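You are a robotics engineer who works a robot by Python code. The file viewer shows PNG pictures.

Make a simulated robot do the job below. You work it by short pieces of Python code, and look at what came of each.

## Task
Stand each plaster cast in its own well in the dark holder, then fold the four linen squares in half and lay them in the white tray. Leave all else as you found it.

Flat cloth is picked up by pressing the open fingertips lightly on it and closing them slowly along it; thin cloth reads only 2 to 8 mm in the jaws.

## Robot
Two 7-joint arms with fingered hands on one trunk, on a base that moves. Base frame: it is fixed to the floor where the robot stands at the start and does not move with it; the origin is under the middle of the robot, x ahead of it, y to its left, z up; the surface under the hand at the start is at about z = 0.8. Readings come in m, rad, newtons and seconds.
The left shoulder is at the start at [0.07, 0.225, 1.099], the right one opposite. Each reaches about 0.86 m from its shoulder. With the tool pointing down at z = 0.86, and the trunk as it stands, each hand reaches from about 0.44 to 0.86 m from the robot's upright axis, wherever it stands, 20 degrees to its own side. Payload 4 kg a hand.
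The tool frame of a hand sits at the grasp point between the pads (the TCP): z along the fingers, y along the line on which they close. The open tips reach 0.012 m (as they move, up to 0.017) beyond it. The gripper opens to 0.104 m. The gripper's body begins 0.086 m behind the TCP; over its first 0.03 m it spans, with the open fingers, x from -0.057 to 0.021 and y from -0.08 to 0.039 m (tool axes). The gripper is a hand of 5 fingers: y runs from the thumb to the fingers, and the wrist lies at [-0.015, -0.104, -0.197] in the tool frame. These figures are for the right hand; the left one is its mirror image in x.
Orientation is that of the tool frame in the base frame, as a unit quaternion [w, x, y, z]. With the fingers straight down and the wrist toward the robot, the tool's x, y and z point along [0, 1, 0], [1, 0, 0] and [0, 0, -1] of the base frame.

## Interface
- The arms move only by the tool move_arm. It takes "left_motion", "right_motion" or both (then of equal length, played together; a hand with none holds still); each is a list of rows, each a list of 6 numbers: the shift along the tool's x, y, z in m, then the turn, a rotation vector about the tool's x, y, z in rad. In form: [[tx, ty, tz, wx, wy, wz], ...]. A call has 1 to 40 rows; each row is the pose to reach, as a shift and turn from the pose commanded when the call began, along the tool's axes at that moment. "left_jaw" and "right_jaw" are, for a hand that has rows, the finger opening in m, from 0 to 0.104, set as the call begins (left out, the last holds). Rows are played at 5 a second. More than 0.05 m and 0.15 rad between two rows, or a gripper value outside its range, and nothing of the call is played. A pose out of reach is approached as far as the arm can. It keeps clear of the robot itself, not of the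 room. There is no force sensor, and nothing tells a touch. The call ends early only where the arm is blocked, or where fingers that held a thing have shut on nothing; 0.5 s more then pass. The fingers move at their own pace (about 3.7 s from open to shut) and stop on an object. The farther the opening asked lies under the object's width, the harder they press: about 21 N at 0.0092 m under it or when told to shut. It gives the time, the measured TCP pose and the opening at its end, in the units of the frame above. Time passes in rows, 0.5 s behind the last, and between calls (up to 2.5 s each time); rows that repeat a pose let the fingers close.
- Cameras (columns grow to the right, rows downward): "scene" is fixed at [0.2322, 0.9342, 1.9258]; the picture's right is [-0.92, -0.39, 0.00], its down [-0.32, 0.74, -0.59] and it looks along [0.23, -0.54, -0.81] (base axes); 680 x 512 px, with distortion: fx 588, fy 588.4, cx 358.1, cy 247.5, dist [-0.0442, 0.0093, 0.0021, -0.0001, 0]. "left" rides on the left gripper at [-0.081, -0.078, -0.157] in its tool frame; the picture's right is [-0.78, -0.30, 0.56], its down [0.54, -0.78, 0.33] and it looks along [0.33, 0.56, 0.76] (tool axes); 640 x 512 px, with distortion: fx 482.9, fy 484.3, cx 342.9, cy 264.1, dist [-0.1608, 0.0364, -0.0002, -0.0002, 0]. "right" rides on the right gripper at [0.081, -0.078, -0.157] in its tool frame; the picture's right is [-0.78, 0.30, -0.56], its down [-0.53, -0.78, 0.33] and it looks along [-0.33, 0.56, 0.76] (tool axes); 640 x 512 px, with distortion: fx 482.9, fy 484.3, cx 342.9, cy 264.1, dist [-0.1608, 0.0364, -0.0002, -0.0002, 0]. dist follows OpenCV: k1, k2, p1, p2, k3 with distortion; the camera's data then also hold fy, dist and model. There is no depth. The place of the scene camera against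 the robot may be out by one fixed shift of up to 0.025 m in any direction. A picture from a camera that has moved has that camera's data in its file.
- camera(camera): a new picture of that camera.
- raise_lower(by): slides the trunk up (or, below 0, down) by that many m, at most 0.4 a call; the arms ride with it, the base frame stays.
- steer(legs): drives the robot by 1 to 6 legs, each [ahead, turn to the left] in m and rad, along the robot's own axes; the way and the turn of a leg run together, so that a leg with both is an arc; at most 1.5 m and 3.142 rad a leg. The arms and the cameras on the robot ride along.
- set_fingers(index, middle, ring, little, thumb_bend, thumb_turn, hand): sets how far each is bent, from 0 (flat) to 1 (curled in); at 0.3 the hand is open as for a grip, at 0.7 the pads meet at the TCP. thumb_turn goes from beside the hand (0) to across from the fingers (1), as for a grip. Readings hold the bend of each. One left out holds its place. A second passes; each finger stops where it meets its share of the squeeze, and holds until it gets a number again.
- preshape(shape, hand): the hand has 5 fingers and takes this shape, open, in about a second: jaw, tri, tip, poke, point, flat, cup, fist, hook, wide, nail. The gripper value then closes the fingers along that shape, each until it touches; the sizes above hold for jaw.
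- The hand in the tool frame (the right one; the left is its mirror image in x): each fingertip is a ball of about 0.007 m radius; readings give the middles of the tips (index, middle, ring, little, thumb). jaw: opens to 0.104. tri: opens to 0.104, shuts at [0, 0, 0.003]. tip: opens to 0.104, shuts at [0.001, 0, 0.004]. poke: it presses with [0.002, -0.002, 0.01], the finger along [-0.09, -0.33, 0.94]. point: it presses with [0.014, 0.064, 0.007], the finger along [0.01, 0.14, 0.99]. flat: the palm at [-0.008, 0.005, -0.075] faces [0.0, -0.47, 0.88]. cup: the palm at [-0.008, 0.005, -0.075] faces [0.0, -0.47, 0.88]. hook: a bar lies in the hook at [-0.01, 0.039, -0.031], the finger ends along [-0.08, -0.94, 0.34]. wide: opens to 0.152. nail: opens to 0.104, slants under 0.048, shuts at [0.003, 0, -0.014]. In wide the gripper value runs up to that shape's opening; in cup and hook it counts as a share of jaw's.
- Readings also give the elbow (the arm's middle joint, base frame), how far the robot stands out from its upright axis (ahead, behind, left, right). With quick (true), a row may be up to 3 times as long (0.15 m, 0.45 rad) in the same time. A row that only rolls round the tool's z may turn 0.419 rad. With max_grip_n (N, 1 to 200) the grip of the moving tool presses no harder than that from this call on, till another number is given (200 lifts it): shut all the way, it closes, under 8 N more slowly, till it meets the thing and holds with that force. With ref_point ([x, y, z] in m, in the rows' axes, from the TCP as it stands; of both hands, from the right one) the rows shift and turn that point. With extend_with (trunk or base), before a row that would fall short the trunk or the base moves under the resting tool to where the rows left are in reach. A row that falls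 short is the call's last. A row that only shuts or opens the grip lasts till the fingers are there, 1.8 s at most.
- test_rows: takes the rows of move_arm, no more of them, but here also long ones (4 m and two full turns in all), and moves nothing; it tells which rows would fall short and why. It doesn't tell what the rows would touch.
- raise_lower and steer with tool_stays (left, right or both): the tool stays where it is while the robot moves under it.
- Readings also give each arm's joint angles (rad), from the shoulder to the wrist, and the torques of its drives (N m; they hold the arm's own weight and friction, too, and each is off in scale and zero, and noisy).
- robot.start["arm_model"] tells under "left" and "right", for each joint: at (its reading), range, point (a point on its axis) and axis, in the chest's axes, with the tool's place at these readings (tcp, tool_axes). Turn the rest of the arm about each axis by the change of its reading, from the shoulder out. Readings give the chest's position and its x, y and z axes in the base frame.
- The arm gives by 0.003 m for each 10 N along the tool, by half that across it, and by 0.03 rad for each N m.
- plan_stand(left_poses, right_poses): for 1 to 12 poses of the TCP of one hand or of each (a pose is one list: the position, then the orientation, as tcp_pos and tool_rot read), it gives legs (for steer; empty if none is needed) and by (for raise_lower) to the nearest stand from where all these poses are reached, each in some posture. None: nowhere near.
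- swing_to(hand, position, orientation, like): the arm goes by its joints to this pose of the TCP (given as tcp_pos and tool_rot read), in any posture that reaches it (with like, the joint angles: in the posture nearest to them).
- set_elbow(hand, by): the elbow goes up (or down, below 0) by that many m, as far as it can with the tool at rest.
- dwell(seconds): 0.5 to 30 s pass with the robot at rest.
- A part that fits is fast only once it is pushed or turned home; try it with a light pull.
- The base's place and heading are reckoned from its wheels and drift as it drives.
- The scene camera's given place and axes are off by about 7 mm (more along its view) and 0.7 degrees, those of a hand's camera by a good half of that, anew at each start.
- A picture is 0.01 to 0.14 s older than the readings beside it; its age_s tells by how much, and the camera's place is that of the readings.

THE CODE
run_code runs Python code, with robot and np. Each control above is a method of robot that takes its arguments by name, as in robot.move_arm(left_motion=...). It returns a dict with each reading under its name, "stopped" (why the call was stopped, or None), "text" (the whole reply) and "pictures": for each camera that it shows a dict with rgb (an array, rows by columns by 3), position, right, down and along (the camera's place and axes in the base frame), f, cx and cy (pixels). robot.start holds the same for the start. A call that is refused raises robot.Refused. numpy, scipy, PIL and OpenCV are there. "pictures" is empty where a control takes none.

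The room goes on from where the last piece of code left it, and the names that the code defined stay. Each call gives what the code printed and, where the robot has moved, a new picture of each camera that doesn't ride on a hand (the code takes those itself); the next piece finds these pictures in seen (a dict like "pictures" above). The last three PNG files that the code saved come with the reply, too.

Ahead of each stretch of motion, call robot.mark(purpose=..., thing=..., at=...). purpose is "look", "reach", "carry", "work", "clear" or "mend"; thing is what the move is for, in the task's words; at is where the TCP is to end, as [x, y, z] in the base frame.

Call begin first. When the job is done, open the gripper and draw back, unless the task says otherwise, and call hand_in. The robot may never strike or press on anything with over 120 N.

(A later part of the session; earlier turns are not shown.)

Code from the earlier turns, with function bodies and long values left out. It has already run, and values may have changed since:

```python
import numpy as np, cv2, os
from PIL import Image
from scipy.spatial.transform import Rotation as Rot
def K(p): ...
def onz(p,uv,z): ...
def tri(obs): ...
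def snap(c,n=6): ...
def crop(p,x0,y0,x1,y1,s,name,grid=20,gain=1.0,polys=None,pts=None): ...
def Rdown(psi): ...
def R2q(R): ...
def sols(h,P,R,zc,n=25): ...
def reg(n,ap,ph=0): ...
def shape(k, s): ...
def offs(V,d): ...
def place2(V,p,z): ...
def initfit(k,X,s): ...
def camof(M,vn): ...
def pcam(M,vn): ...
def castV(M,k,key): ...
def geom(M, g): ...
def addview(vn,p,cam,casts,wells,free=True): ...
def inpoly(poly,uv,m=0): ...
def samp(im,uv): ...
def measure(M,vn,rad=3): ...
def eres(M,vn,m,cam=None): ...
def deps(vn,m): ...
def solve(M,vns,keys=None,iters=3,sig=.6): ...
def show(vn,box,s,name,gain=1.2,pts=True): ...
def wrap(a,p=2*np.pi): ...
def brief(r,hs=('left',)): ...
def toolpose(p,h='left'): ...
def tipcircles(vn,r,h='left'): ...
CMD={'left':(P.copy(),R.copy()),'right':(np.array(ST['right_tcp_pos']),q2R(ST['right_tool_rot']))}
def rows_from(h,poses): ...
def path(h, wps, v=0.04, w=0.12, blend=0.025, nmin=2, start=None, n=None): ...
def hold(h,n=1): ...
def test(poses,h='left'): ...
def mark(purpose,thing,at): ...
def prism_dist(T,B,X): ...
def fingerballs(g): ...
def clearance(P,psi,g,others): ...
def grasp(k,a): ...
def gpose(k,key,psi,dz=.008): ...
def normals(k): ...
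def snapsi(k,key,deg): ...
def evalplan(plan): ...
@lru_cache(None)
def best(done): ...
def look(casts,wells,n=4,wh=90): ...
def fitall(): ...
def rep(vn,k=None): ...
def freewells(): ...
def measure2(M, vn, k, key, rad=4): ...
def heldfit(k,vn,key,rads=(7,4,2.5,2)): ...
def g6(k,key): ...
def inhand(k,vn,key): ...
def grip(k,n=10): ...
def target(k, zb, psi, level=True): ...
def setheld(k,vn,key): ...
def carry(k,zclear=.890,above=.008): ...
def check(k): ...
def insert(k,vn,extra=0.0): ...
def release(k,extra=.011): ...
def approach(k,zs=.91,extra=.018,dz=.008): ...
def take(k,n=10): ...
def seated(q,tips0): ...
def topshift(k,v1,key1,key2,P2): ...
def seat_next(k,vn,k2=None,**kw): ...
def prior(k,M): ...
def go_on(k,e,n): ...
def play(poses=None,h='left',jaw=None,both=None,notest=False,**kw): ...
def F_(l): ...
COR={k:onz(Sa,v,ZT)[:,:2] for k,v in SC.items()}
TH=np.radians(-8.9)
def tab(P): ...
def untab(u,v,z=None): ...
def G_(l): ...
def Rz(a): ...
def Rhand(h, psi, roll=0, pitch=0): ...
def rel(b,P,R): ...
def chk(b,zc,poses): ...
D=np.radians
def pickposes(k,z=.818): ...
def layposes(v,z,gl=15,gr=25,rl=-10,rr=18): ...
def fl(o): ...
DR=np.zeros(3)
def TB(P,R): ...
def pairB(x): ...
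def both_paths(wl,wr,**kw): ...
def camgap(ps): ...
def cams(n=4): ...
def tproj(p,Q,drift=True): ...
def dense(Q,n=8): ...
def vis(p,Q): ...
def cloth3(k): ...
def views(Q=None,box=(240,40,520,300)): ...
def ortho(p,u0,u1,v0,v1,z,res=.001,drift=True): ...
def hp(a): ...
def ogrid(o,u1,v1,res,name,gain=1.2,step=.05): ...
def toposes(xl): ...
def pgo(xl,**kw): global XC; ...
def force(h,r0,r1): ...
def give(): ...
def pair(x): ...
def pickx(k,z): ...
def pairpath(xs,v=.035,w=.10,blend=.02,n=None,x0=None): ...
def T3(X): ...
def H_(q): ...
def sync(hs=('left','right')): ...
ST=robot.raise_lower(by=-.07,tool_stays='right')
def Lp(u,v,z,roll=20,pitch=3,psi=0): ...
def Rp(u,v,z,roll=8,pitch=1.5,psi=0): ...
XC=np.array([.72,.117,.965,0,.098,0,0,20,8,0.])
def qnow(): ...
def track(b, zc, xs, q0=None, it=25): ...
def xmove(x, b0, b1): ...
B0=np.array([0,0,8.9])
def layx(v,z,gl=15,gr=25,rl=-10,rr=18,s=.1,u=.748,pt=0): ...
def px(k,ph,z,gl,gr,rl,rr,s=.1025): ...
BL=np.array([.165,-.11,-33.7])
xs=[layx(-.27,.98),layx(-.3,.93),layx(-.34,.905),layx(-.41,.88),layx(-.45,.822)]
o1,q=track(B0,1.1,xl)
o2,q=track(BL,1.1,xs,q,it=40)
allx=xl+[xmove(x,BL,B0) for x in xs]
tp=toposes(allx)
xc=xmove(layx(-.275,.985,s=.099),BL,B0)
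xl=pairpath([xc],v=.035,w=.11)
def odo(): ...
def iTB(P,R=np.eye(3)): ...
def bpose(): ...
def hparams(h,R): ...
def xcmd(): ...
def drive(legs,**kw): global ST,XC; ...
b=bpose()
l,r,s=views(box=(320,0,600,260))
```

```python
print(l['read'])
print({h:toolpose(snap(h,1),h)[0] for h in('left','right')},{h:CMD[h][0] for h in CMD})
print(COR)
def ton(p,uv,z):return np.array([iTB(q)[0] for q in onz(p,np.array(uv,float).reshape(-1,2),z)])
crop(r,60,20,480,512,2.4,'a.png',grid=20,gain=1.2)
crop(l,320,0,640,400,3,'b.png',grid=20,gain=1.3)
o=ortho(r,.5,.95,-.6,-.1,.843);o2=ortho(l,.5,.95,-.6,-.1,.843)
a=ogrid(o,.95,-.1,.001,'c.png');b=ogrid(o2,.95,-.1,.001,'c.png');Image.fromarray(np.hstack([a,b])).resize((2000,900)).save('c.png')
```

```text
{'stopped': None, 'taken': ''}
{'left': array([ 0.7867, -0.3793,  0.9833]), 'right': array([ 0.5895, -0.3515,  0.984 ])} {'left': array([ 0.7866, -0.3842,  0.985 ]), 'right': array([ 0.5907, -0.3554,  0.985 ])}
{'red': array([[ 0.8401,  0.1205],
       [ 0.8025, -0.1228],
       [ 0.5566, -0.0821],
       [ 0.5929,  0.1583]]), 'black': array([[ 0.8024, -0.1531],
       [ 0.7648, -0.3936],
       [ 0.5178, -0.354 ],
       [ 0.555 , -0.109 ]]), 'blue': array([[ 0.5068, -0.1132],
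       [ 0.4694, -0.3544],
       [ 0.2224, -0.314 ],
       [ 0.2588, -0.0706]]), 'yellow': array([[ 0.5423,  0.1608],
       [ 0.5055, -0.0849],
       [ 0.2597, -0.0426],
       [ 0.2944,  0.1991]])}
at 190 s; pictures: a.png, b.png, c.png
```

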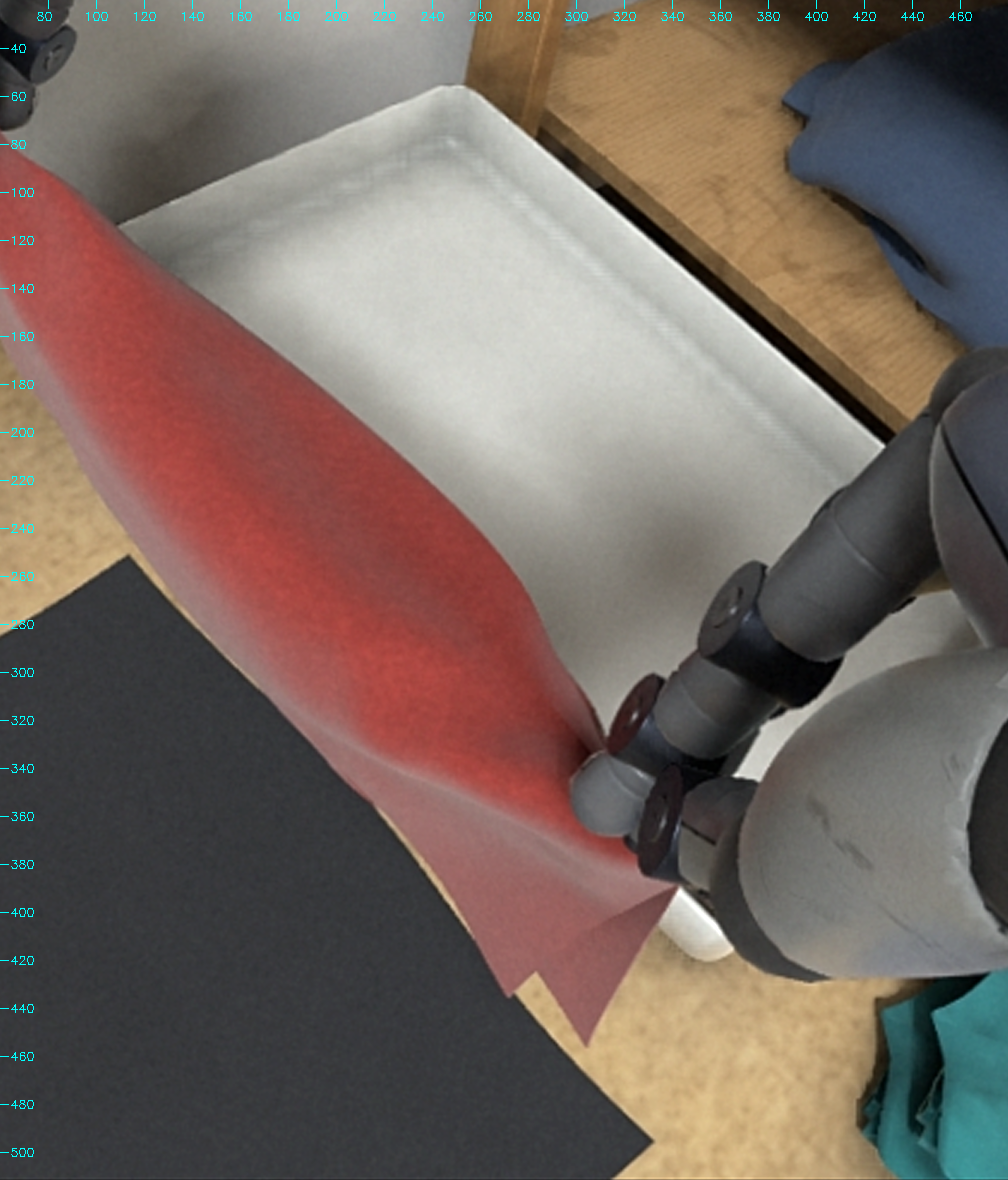

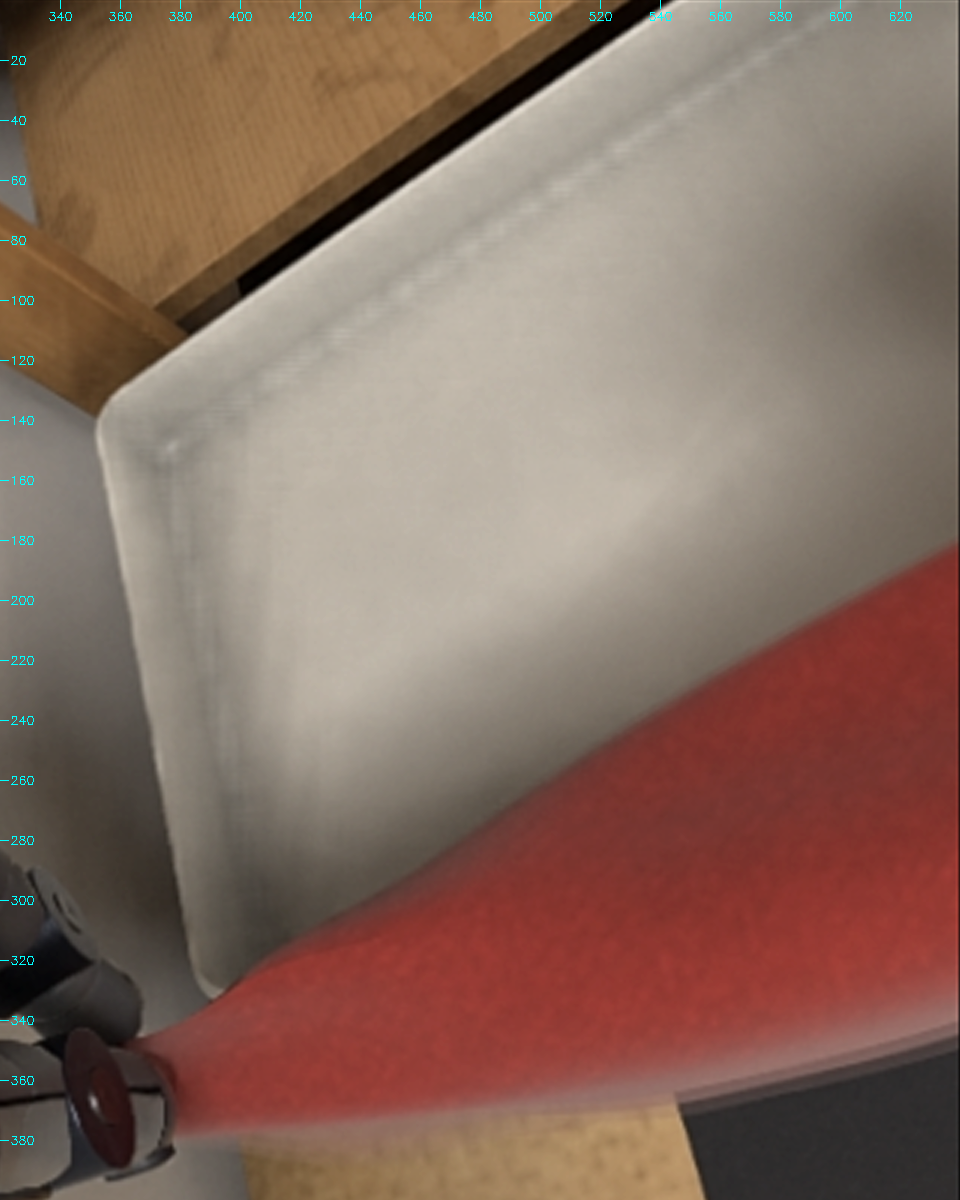

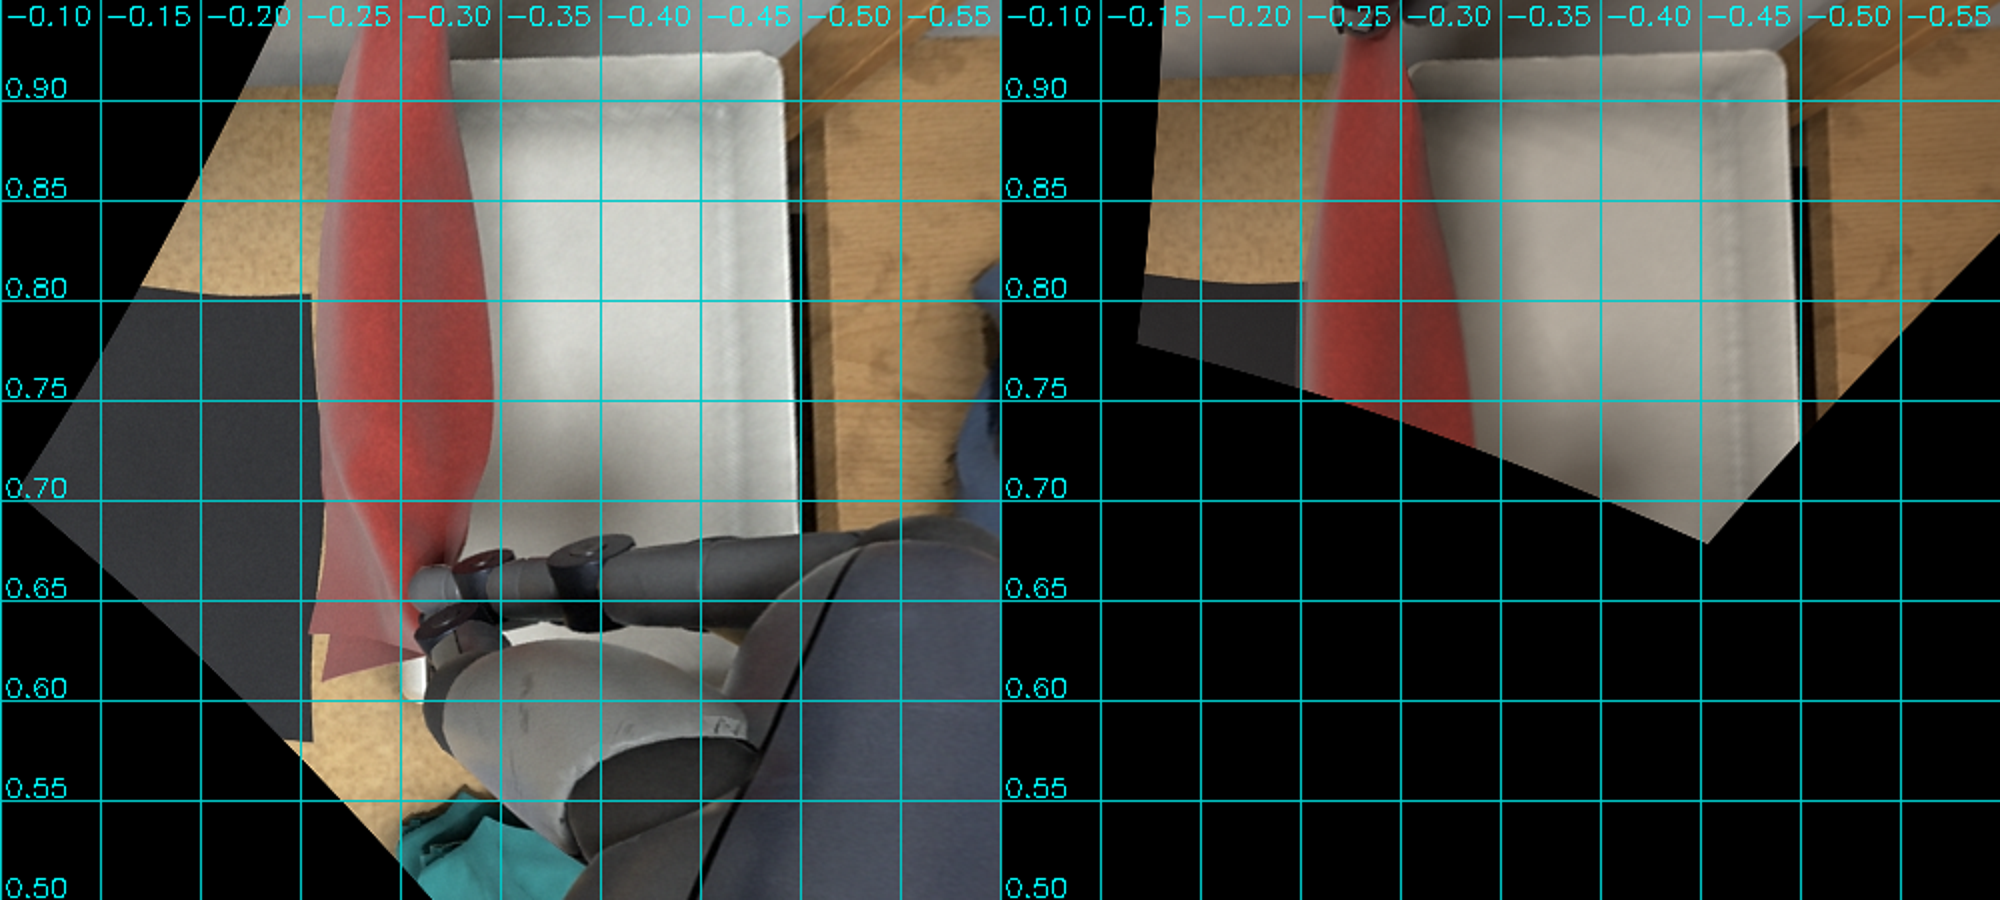

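```python
print(ST['chest position'],ST['chest axes'],odo())
print(np.arctan2(ST['chest axes'][0][1],ST['chest axes'][0][0]))
A=onz(r,np.array([[113.5,251],[332.5,495.5]]),.805);print(A,COR['black'][1:3],(A[:,:2]-COR['black'][1:3])*1000)
print(ton(r,[[113.5,251],[332.5,495.5]],.805))
# tray corner by stereo
X,e=tri([(r,np.array([[251,56]])),(l,np.array([[354.5,135]]))]);print(iTB(X)[0],e)
X,e=tri([(r,np.array([[249,79]])),(l,np.array([[377,148.5]]))]);print(iTB(X)[0],e)
# hanging corners: right cam + scene
crop(s,350,10,460,100,10,'a.png',grid=10,gain=1.5)
```

```text
[0.1344, -0.1202, 1.0986] [[0.7444, -0.6677, 0.0006], [0.6677, 0.7444, -0.0001], [-0.0004, 0.0004, 1.0]] [ 0.1338 -0.1211 -0.732 ]
-0.7311352181341045
[[ 0.7737 -0.3888  0.805 ]
 [ 0.5254 -0.351   0.805 ]] [[ 0.7648 -0.3936]
 [ 0.5178 -0.354 ]] [[8.9593 4.861 ]
 [7.606  2.9503]]
[[ 0.8246 -0.2644  0.805 ]
 [ 0.5734 -0.2655  0.805 ]]
[ 0.9127 -0.4786  0.8529] [0.0015462151347164872, 0.0015462151347164135]
[ 0.9171 -0.486   0.8158] [0.00044275032243720763, 0.0004427503224376294]
at 190 s; pictures: a.png
```

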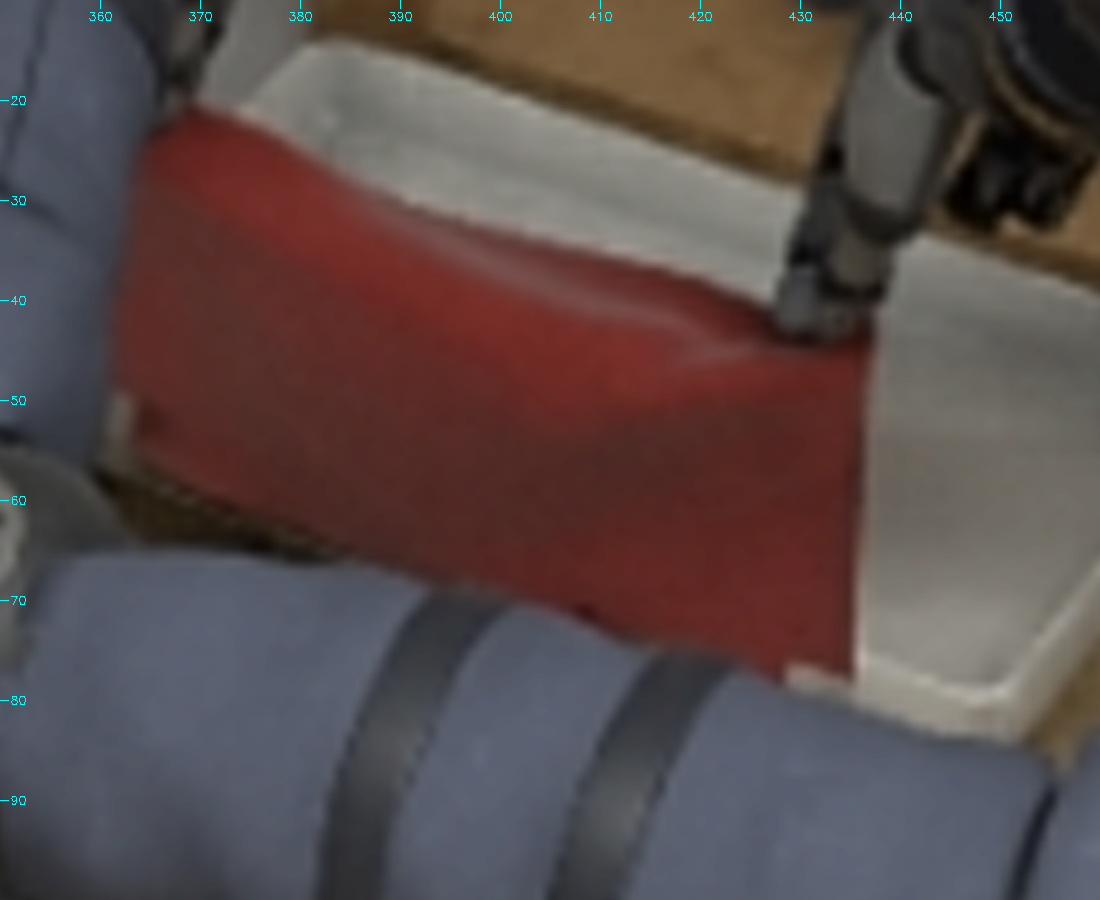

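```python
DR[:]=[.008,.004,0]
def true_cam(p):
    # a hand camera's data carried into the drift-free base frame
    q=dict(p);A=Rz(-DR[2]);q['position']=A@(p['position']-[DR[0],DR[1],0])
    for k in('right','down','along'):q[k]=A@np.array(p[k])
    return q
def tb0(X):return Rz(TH).T@np.array(X,float)
def drive(legs,**kw):
    global ST,XC
    def cp():return np.array([*ST['chest position'][:2],np.arctan2(ST['chest axes'][0][1],ST['chest axes'][0][0])])
    o0=cp();r=robot.steer(legs=[[float(a),float(b)] for a,b in legs],**kw);ST=r;o1=cp();A=Rz(o1[2]-o0[2])
    for h in CMD:
        P,R=CMD[h];CMD[h]=(A@(P-[o0[0],o0[1],0])+[o1[0],o1[1],0],A@R)
        print(h,'cmd-meas mm',((CMD[h][0]-r[h+'_tcp_pos'])*1000).round(1))
    XC=xcmd();print('t',r['t'],'stop',r['stopped'],'odo',odo(),'table',bpose().round(3),'XC',XC.round(3));return r
for h in CMD:
    P,R=toolpose(snap(h,1),h);print(h,(CMD[h][0]-P)*1000,np.degrees(Rot.from_matrix(CMD[h][1]@R.T).as_rotvec()))
# redo the last drive's bookkeeping with the chest's pose
o0=np.array([-.002,-.0008,.002]);o1=odo();c0=np.array([0.0002,-0.0001,0.]);c1=np.array([0.1344,-0.1202,-0.731135])
for h in CMD:
    P,R=CMD[h];A=Rz(o1[2]-o0[2]);P=A.T@(P-[o1[0],o1[1],0])+[o0[0],o0[1],0];R=A.T@R
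    A=Rz(c1[2]-c0[2]);CMD[h]=(A@(P-[c0[0],c0[1],0])+[c1[0],c1[1],0],A@R)
    P,R=toolpose(snap(h,1),h);print(h,(CMD[h][0]-P)*1000,np.degrees(Rot.from_matrix(CMD[h][1]@R.T).as_rotvec()))
XC=xcmd();print(XC,bpose())
rt=true_cam(r)
for a,b in(((272.5,435),(428.7,77)),((304.5,456),(435.3,77.7)),((342,389),(437.5,42))):
    X,e=tri([(rt,np.array([a])),(s,np.array([b]))]);print(tb0(X),e)
print(iTB(CMD['right'][0])[0],iTB(CMD['left'][0])[0])
```

```text
left [-0.1276 -4.9429  1.6516] [-0.0606 -0.0594  0.0726]
right [ 1.1877 -3.8851  1.0351] [ 0.2475  0.3763 -0.1573]
left [-0.8816 -1.2237  1.6516] [-0.0605 -0.0595  0.2368]
right [ 0.352  -0.7272  1.0351] [0.2469 0.3767 0.0069]
[  0.729   -0.2607   0.985  -89.2909   0.099   15.      25.     -10.      18.      -0.    ] [  0.1436  -0.1041 -33.0405]
[ 0.6245 -0.2508  0.8811] [0.0009526315136264992, 0.000952631513626738]
[ 0.6049 -0.2544  0.8848] [0.0004358578176220843, 0.00043585781762196725]
[ 0.6154 -0.2552  0.9928] [0.0032623652053456894, 0.003262365205345618]
[ 0.63  -0.262  0.985] [ 0.828  -0.2595  0.985 ]
at 190 s; pictures: none, as the robot has not moved
```

```python
def lx(v,z,u=.748,ph=-88,s=.1,prm=(15,25,-10,18)):return np.array([u,v,z,ph,s,*prm,0.])
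xl=pairpath([lx(-.28,.928),lx(-.34,.903),lx(-.408,.875),lx(-.443,.826)],v=.022,blend=.015)
print(len(xl),camgap(toposes(xl)).min())
mark('carry','red linen square',pairB(xl[-1])['right'][0])
pgo(xl);give()
l,r,s=views(box=(320,0,520,130))
```

```text
14 0.047
t 193.9 left [0.778, -0.5605, 0.8249] psi -82.4 z [ 0.168  0.025 -0.985] gap 0.0 q [ 1.38  0.19 -1.34  0.64  1.34 -0.87 -0.34] chest 1.0985 STOP: None
    tips [[-0.0019, 0.0057, 0.0049], [0.0084, -0.0036, -0.0554], [-0.0017, -0.0075, 0.0047]] tq [23.07, -0.64, 5.38, 3.39, -0.04, 0.77, 0.13]
t 193.9 right [0.5785, -0.5388, 0.8257] psi -72.4 z [ 0.3    0.089 -0.95 ] gap 0.0 q [ 1.56  0.32 -1.84  1.65 -2.35  1.3  -0.97] chest 1.0985 STOP: None
    tips [[0.0045, -0.0016, 0.0028], [-0.0092, 0.0139, 0.0025], [-0.0054, -0.0002, 0.0004]] tq [17.58, -0.86, 7.72, -0.8, -0.78, 0.04, -0.05]
left give mm [ 0.267   0.9033 -1.1   ] tip z [0.8197 0.8809 0.82  ]
right give mm [-0.6815 -1.4241 -0.3   ] tip z [0.8244 0.8205 0.8236]
at 194 s; pictures: scene, a.png, b.png
```

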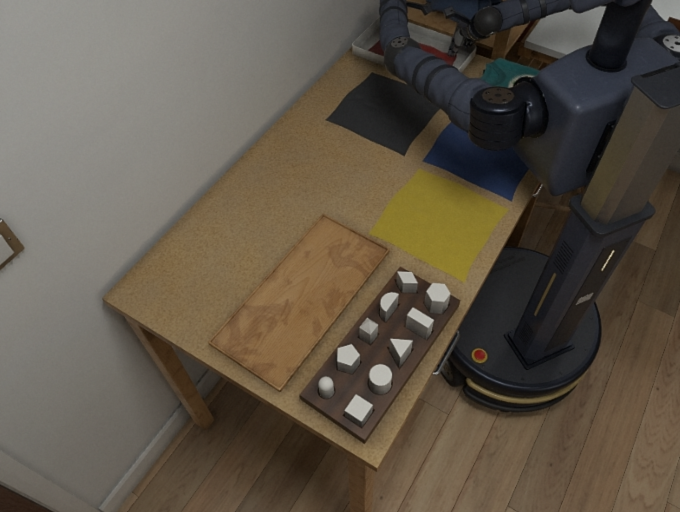

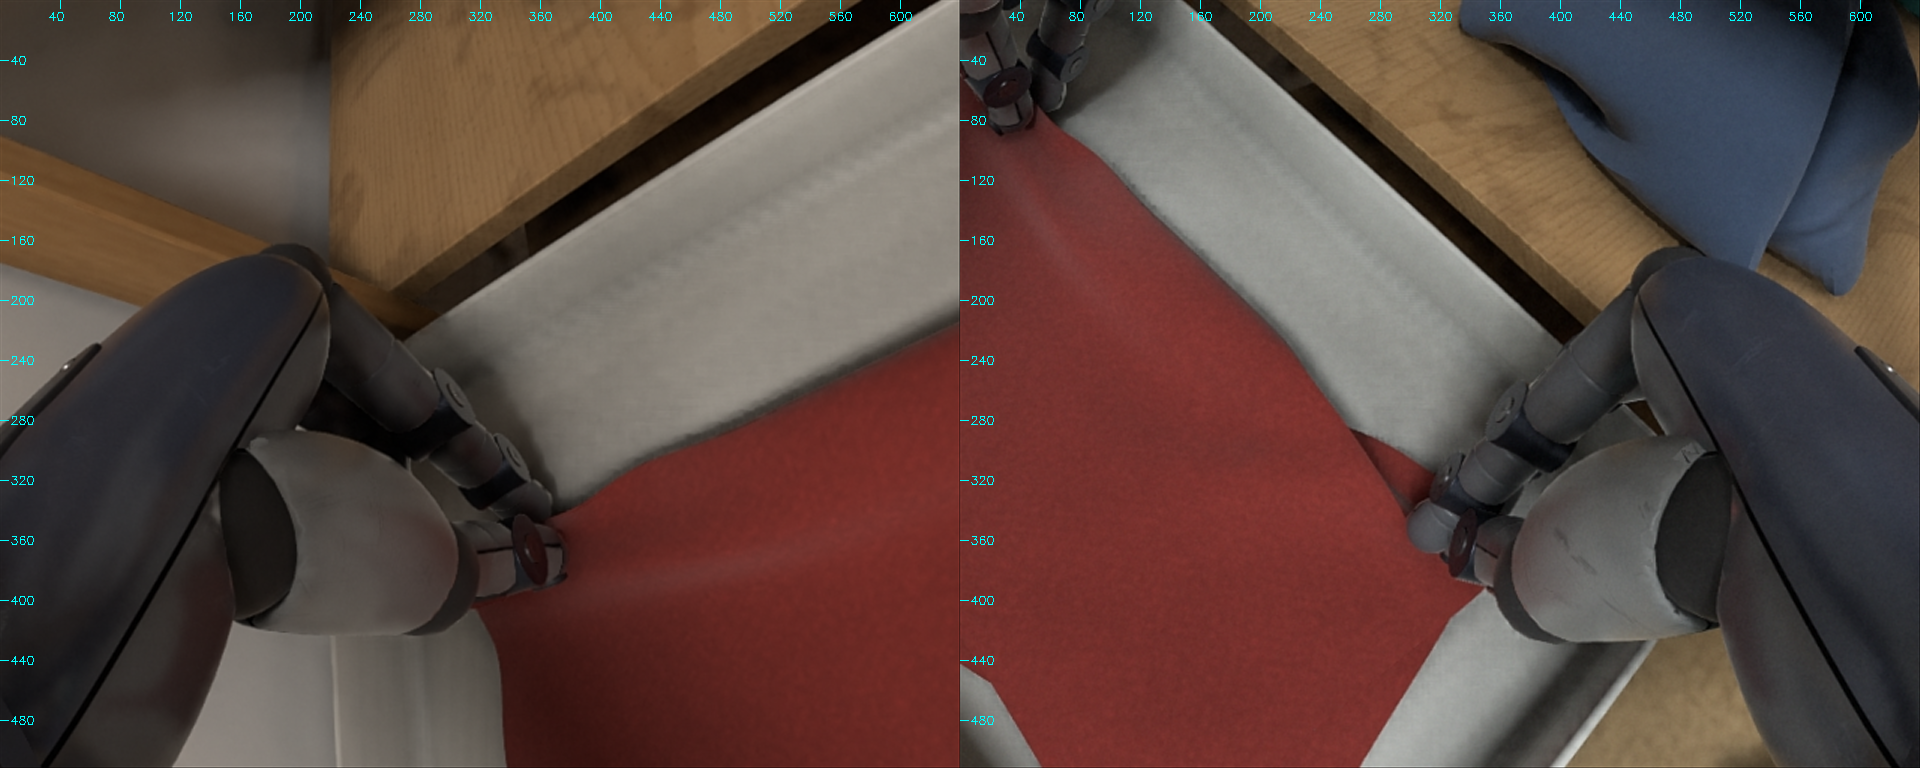

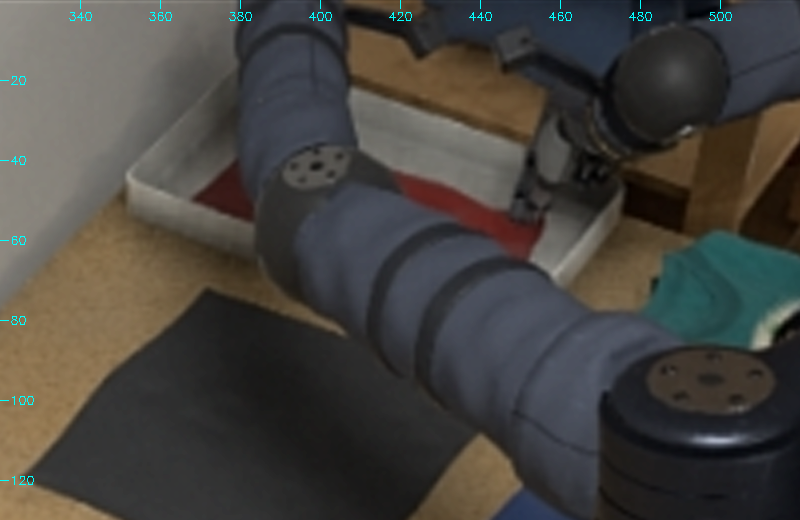

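```python
def trayview(l,r,z=.812,box=(.56,.95,-.55,-.25),name='c.png',res=.0005,gain=1.3):
    a=ogrid(ortho(r,*box,z,res),box[1],box[3],res,name,gain);b=ogrid(ortho(l,*box,z,res),box[1],box[3],res,name,gain);Image.fromarray(np.hstack([a,b])).save(name)
trayview(l,r)
```

```text
at 194 s; pictures: c.png
```

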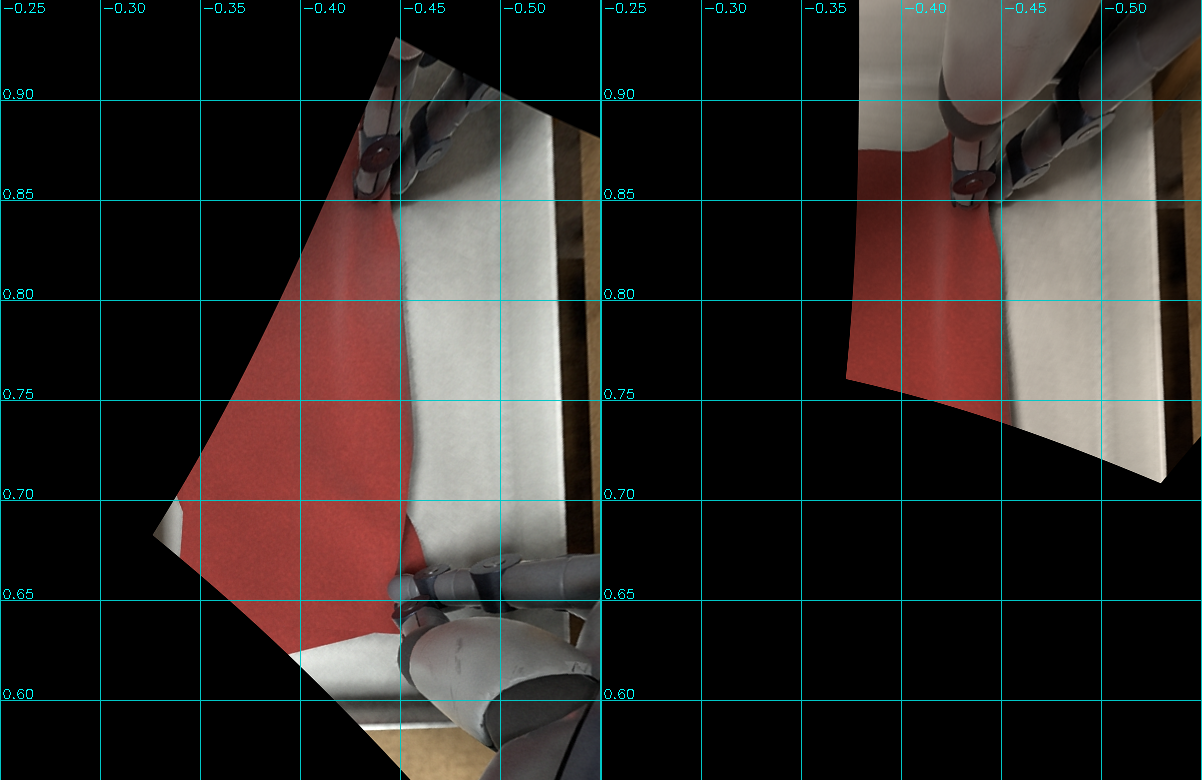

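```python
b=bpose();print(b)
x0=lx(-.45,.95)
for hd in(b[2],-25,-18,-10):
  bb=np.array([b[0],b[1],hd])
  for ph,prm in((0,(0,0,20,10)),(0,(-10,-10,20,10)),(0,(-15,-10,25,5)),(0,(-15,-15,15,15)),(-90,(10,15,-5,18)),(-90,(10,20,-10,25)),(-90,(10,25,-10,18))):
    xs=pairpath([px('black',ph,.93,*prm)],x0=xmove(x0,b,bb),n=7)+[px('black',ph,.812,*prm)]
    o,q=track(bb,1.1,xs,it=30)
    print(round(hd),ph,prm,'L %.2f R %.2f'%(min(r_['left'][0] for r_ in o[-2:]),min(r_['right'][0] for r_ in o[-2:])),'cam',camgap(toposes(xs[-1:])),q['left'].round(1),q['right'].round(1),o[-1]['left'][2][3].round(2))
```

```text
[  0.1437  -0.1042 -33.0405]
-33 0 (0, 0, 20, 10) L 0.10 R 0.42 cam [0.082] [ 1.1  1.6 -1.5  2.3  0.5 -0.9  1.9] [ 1.5  0.  -1.8  1.4 -2.   0.8 -2.1] [0.52 0.32 1.09]
-33 0 (-10, -10, 20, 10) L 0.15 R 0.39 cam [0.084] [ 1.1  1.6 -1.5  2.3  0.6 -0.7  1.6] [ 1.5 -0.  -1.8  1.4 -2.1  0.9 -1.8] [0.51 0.32 1.1 ]
-33 0 (-15, -10, 25, 5) L 0.20 R 0.35 cam [0.093] [ 1.1  1.7 -1.5  2.2  0.7 -0.5  1.5] [ 1.6 -0.1 -1.9  1.4 -2.1  1.  -1.8] [0.5  0.33 1.11]
-33 0 (-15, -15, 15, 15) L 0.17 R 0.42 cam [0.086] [ 1.1  1.6 -1.5  2.3  0.7 -0.8  1.5] [ 1.5  0.  -1.8  1.4 -2.2  0.9 -1.6] [0.51 0.32 1.1 ]
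-33 -90 (10, 15, -5, 18) L 0.86 R -0.41 cam [0.048] [ 1.1  1.1 -1.2  1.6  1.6 -0.9 -0.4] [ 1.5 -0.4 -1.9  1.5 -2.1  1.8 -0.4] [0.61 0.21 1.04]
-33 -90 (10, 20, -10, 25) L 0.78 R -0.12 cam [0.065] [ 1.1  1.1 -1.3  1.7  1.4 -0.8 -0.4] [ 1.6 -0.4 -1.9  1.6 -2.2  1.7 -0.3] [0.6  0.21 1.04]
-33 -90 (10, 25, -10, 18) L 0.78 R -0.11 cam [0.054] [ 1.1  1.1 -1.3  1.7  1.4 -0.8 -0.4] [ 1.6 -0.4 -1.9  1.6 -2.2  1.7 -0.4] [0.6  0.21 1.04]
-25 0 (0, 0, 20, 10) L 0.18 R 0.62 cam [0.082] [ 1.1  1.4 -1.4  2.3  0.6 -1.   1.7] [ 1.5  0.2 -1.8  1.5 -2.1  0.8 -1.9] [0.51 0.32 1.06]
-25 0 (-10, -10, 20, 10) L 0.23 R 0.58 cam [0.084] [ 1.1  1.4 -1.4  2.2  0.7 -0.8  1.5] [ 1.6  0.2 -1.9  1.6 -2.2  0.9 -1.7] [0.5  0.33 1.07]
-25 0 (-15, -10, 25, 5) L 0.28 R 0.53 cam [0.093] [ 1.   1.4 -1.4  2.2  0.8 -0.6  1.4] [ 1.6  0.1 -1.9  1.5 -2.2  1.  -1.7] [0.49 0.34 1.07]
-25 0 (-15, -15, 15, 15) L 0.25 R 0.59 cam [0.086] [ 1.1  1.4 -1.4  2.2  0.8 -0.9  1.4] [ 1.5  0.2 -1.8  1.6 -2.3  0.9 -1.5] [0.51 0.33 1.06]
-25 -90 (10, 15, -5, 18) L 0.85 R 0.04 cam [0.048] [ 1.2  0.9 -1.2  1.5  1.5 -0.9 -0.5] [ 1.7 -0.4 -2.   1.6 -1.9  1.6 -0.2] [0.59 0.2  1.02]
-25 -90 (10, 20, -10, 25) L 0.90 R 0.08 cam [0.065] [ 1.2  0.9 -1.3  1.6  1.4 -0.9 -0.4] [ 1.7 -0.3 -2.   1.7 -2.1  1.6 -0.1] [0.59 0.21 1.02]
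-25 -90 (10, 25, -10, 18) L 0.90 R 0.09 cam [0.054] [ 1.2  0.9 -1.3  1.6  1.4 -0.9 -0.4] [ 1.7 -0.3 -2.   1.7 -2.   1.6 -0.3] [0.59 0.21 1.02]
-18 0 (0, 0, 20, 10) L 0.27 R 0.66 cam [0.082] [ 1.1  1.2 -1.4  2.2  0.6 -1.1  1.7] [ 1.5  0.4 -1.8  1.7 -2.2  0.9 -1.8] [0.5  0.33 1.04]
-18 0 (-10, -10, 20, 10) L 0.32 R 0.59 cam [0.084] [ 1.1  1.2 -1.4  2.1  0.7 -0.9  1.4] [ 1.6  0.4 -1.9  1.7 -2.3  1.  -1.6] [0.49 0.33 1.04]
-18 0 (-15, -10, 25, 5) L 0.36 R 0.61 cam [0.093] [ 1.   1.2 -1.3  2.1  0.9 -0.7  1.3] [ 1.6  0.3 -1.9  1.7 -2.3  1.1 -1.6] [0.48 0.34 1.04]
-18 0 (-15, -15, 15, 15) L 0.34 R 0.54 cam [0.086] [ 1.1  1.2 -1.4  2.1  0.8 -0.9  1.3] [ 1.5  0.4 -1.8  1.7 -2.3  1.  -1.5] [0.5  0.33 1.04]
-18 -90 (10, 15, -5, 18) L 0.83 R 0.13 cam [0.048] [ 1.2  0.7 -1.2  1.4  1.5 -1.  -0.5] [ 1.8 -0.3 -2.1  1.7 -1.8  1.6 -0.1] [0.58 0.19 1.01]
-18 -90 (10, 20, -10, 25) L 0.88 R 0.16 cam [0.065] [ 1.2  0.7 -1.3  1.4  1.4 -0.9 -0.5] [ 1.8 -0.2 -2.1  1.8 -2.   1.6  0. ] [0.58 0.2  1.01]
-18 -90 (10, 25, -10, 18) L 0.88 R 0.18 cam [0.054] [ 1.2  0.7 -1.3  1.4  1.4 -0.9 -0.5] [ 1.8 -0.2 -2.1  1.8 -1.9  1.6 -0.2] [0.58 0.2  1.01]
-10 0 (0, 0, 20, 10) L 0.38 R 0.59 cam [0.082] [ 1.1  0.9 -1.4  2.1  0.7 -1.1  1.6] [ 1.5  0.6 -1.8  1.8 -2.3  0.9 -1.8] [0.48 0.32 1.02]
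-10 0 (-10, -10, 20, 10) L 0.43 R 0.53 cam [0.084] [ 1.1  1.  -1.4  2.   0.8 -0.9  1.3] [ 1.6  0.6 -1.8  1.8 -2.3  1.  -1.5] [0.48 0.33 1.02]
-10 0 (-15, -10, 25, 5) L 0.47 R 0.55 cam [0.093] [ 1.1  1.  -1.3  2.   0.9 -0.8  1.1] [ 1.6  0.5 -1.9  1.8 -2.3  1.1 -1.5] [0.47 0.34 1.01]
-10 0 (-15, -15, 15, 15) L 0.45 R 0.48 cam [0.086] [ 1.2  1.  -1.4  2.   0.8 -1.   1.2] [ 1.5  0.6 -1.8  1.8 -2.4  1.  -1.4] [0.49 0.33 1.02]
-10 -90 (10, 15, -5, 18) L 0.81 R 0.24 cam [0.048] [ 1.2  0.4 -1.2  1.2  1.5 -1.  -0.6] [ 1.8 -0.2 -2.1  1.8 -1.8  1.6  0. ] [0.56 0.17 1.  ]
-10 -90 (10, 20, -10, 25) L 0.86 R 0.27 cam [0.065] [ 1.2  0.5 -1.3  1.3  1.4 -1.  -0.6] [ 1.8 -0.1 -2.1  1.9 -1.9  1.6  0.2] [0.56 0.18 1.01]
-10 -90 (10, 25, -10, 18) L 0.86 R 0.30 cam [0.054] [ 1.2  0.5 -1.3  1.3  1.4 -1.  -0.6] [ 1.8 -0.1 -2.1  1.9 -1.9  1.5 -0. ] [0.56 0.18 1.01]
at 194 s; pictures: none, as the robot has not moved
```

```python
xl=[lx(-.446,.826),lx(-.449,.826),lx(-.451,.827),lx(-.452,.829)]+pairpath([lx(-.45,.88),lx(-.40,.96,u=.742)],x0=lx(-.452,.829),v=.03)
mark('clear','red linen square',pairB(xl[-1])['right'][0])
try:pgo(xl,jaw=.026)
except RuntimeError as e:print(e)
l,r,s=views(box=(320,0,520,130));trayview(l,r)
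```

```text
t 196.5 left [0.7786, -0.5169, 0.9589] psi -81.9 z [ 0.168  0.026 -0.985] gap 0.0265 q [ 1.56  0.39 -1.33  0.96  1.37 -1.1  -0.19] chest 1.0984 STOP: None
    tips [[0.0, 0.0193, 0.004], [0.0093, -0.0028, -0.0461], [0.0002, -0.0205, 0.003]] tq [22.63, -0.87, 6.83, 2.83, -0.16, 0.82, 0.15]
t 196.5 right [0.579, -0.4937, 0.9597] psi -71.8 z [ 0.301  0.092 -0.949] gap 0.0274 q [ 1.78  0.28 -1.68  1.73 -2.1   1.5  -1.03] chest 1.0984 STOP: None
    tips [[0.008, 0.0199, 0.0036], [-0.009, 0.0206, 0.0041], [-0.0003, -0.0211, 0.0026]] tq [17.21, 0.4, 7.22, -2.43, -0.75, 0.03, -0.08]
at 197 s; pictures: scene, a.png, b.png, c.png
```

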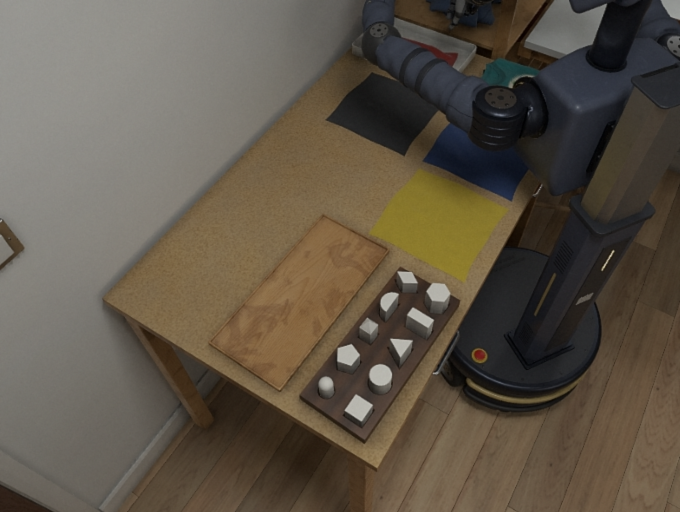

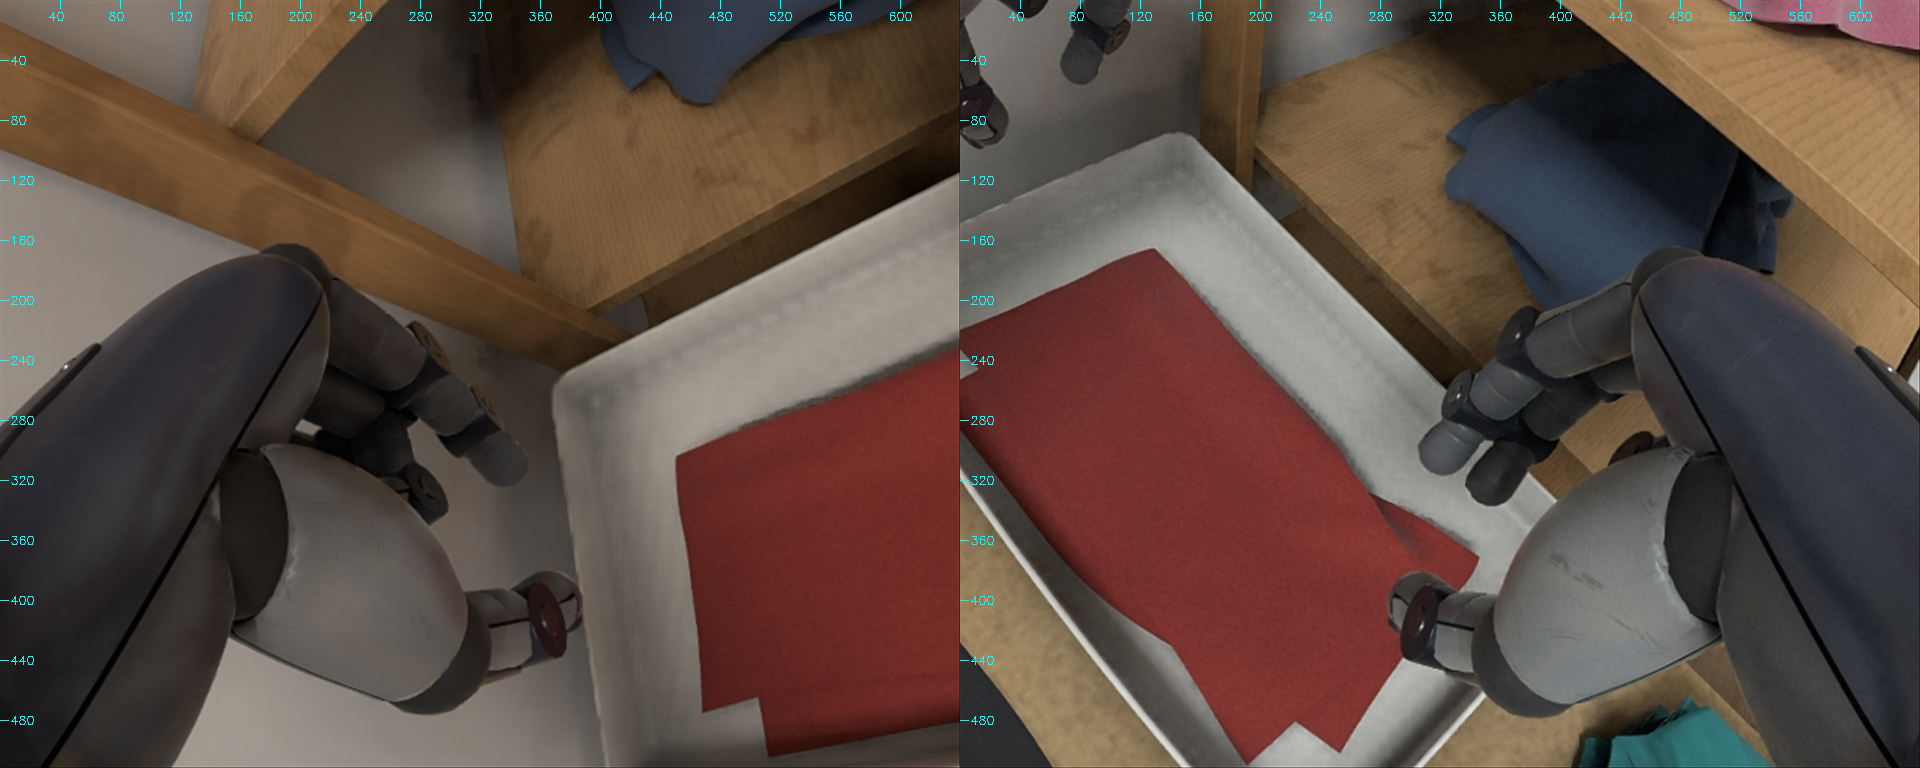

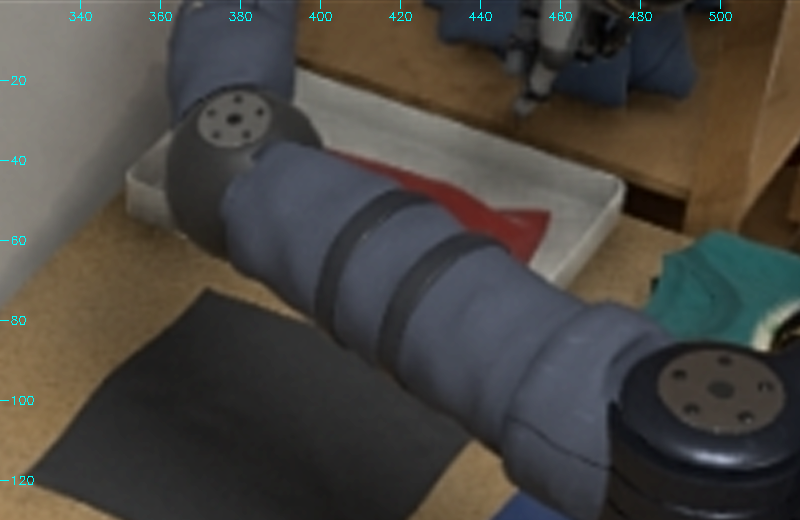

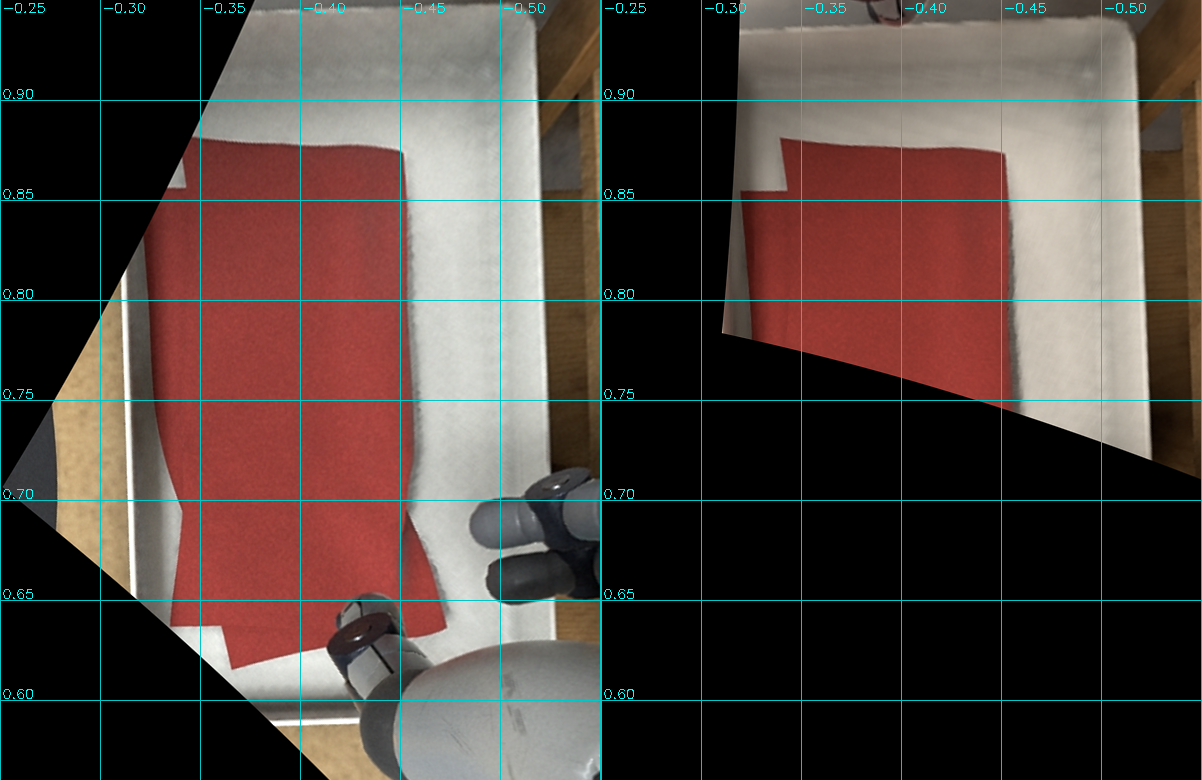

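```python
l,r,s=cams(10)
def enh(p,x0,y0,x1,y1,sc,name,lo=40,hi=170,ch=0):
    im=p['f32'][...,ch];im=np.clip((im-lo)/(hi-lo),0,1)*255
    return crop(np.dstack([im]*3).astype(np.uint8),x0,y0,x1,y1,sc,name)
enh(r,0,140,380,512,3.4,'a.png',lo=70,hi=150)
enh(l,430,200,640,512,4,'b.png',lo=60,hi=150)
for a,b in(((129.5,166),(451,304)),((1,252),(511.5,504)),((12,247),(505.5,465))):
    X,e=tri([(r,np.array([a])),(l,np.array([b]))]);print(iTB(X)[0],e)
```

```text
[ 0.8722 -0.4509  0.8132] [0.0002974694032450696, 0.00029746940324521973]
[ 0.8334 -0.3288  0.8505] [0.0054304198793335414, 0.005430419879333363]
[ 0.8534 -0.3425  0.815 ] [0.0003185932067099209, 0.00031859320670998376]
at 197 s; pictures: a.png, b.png
```

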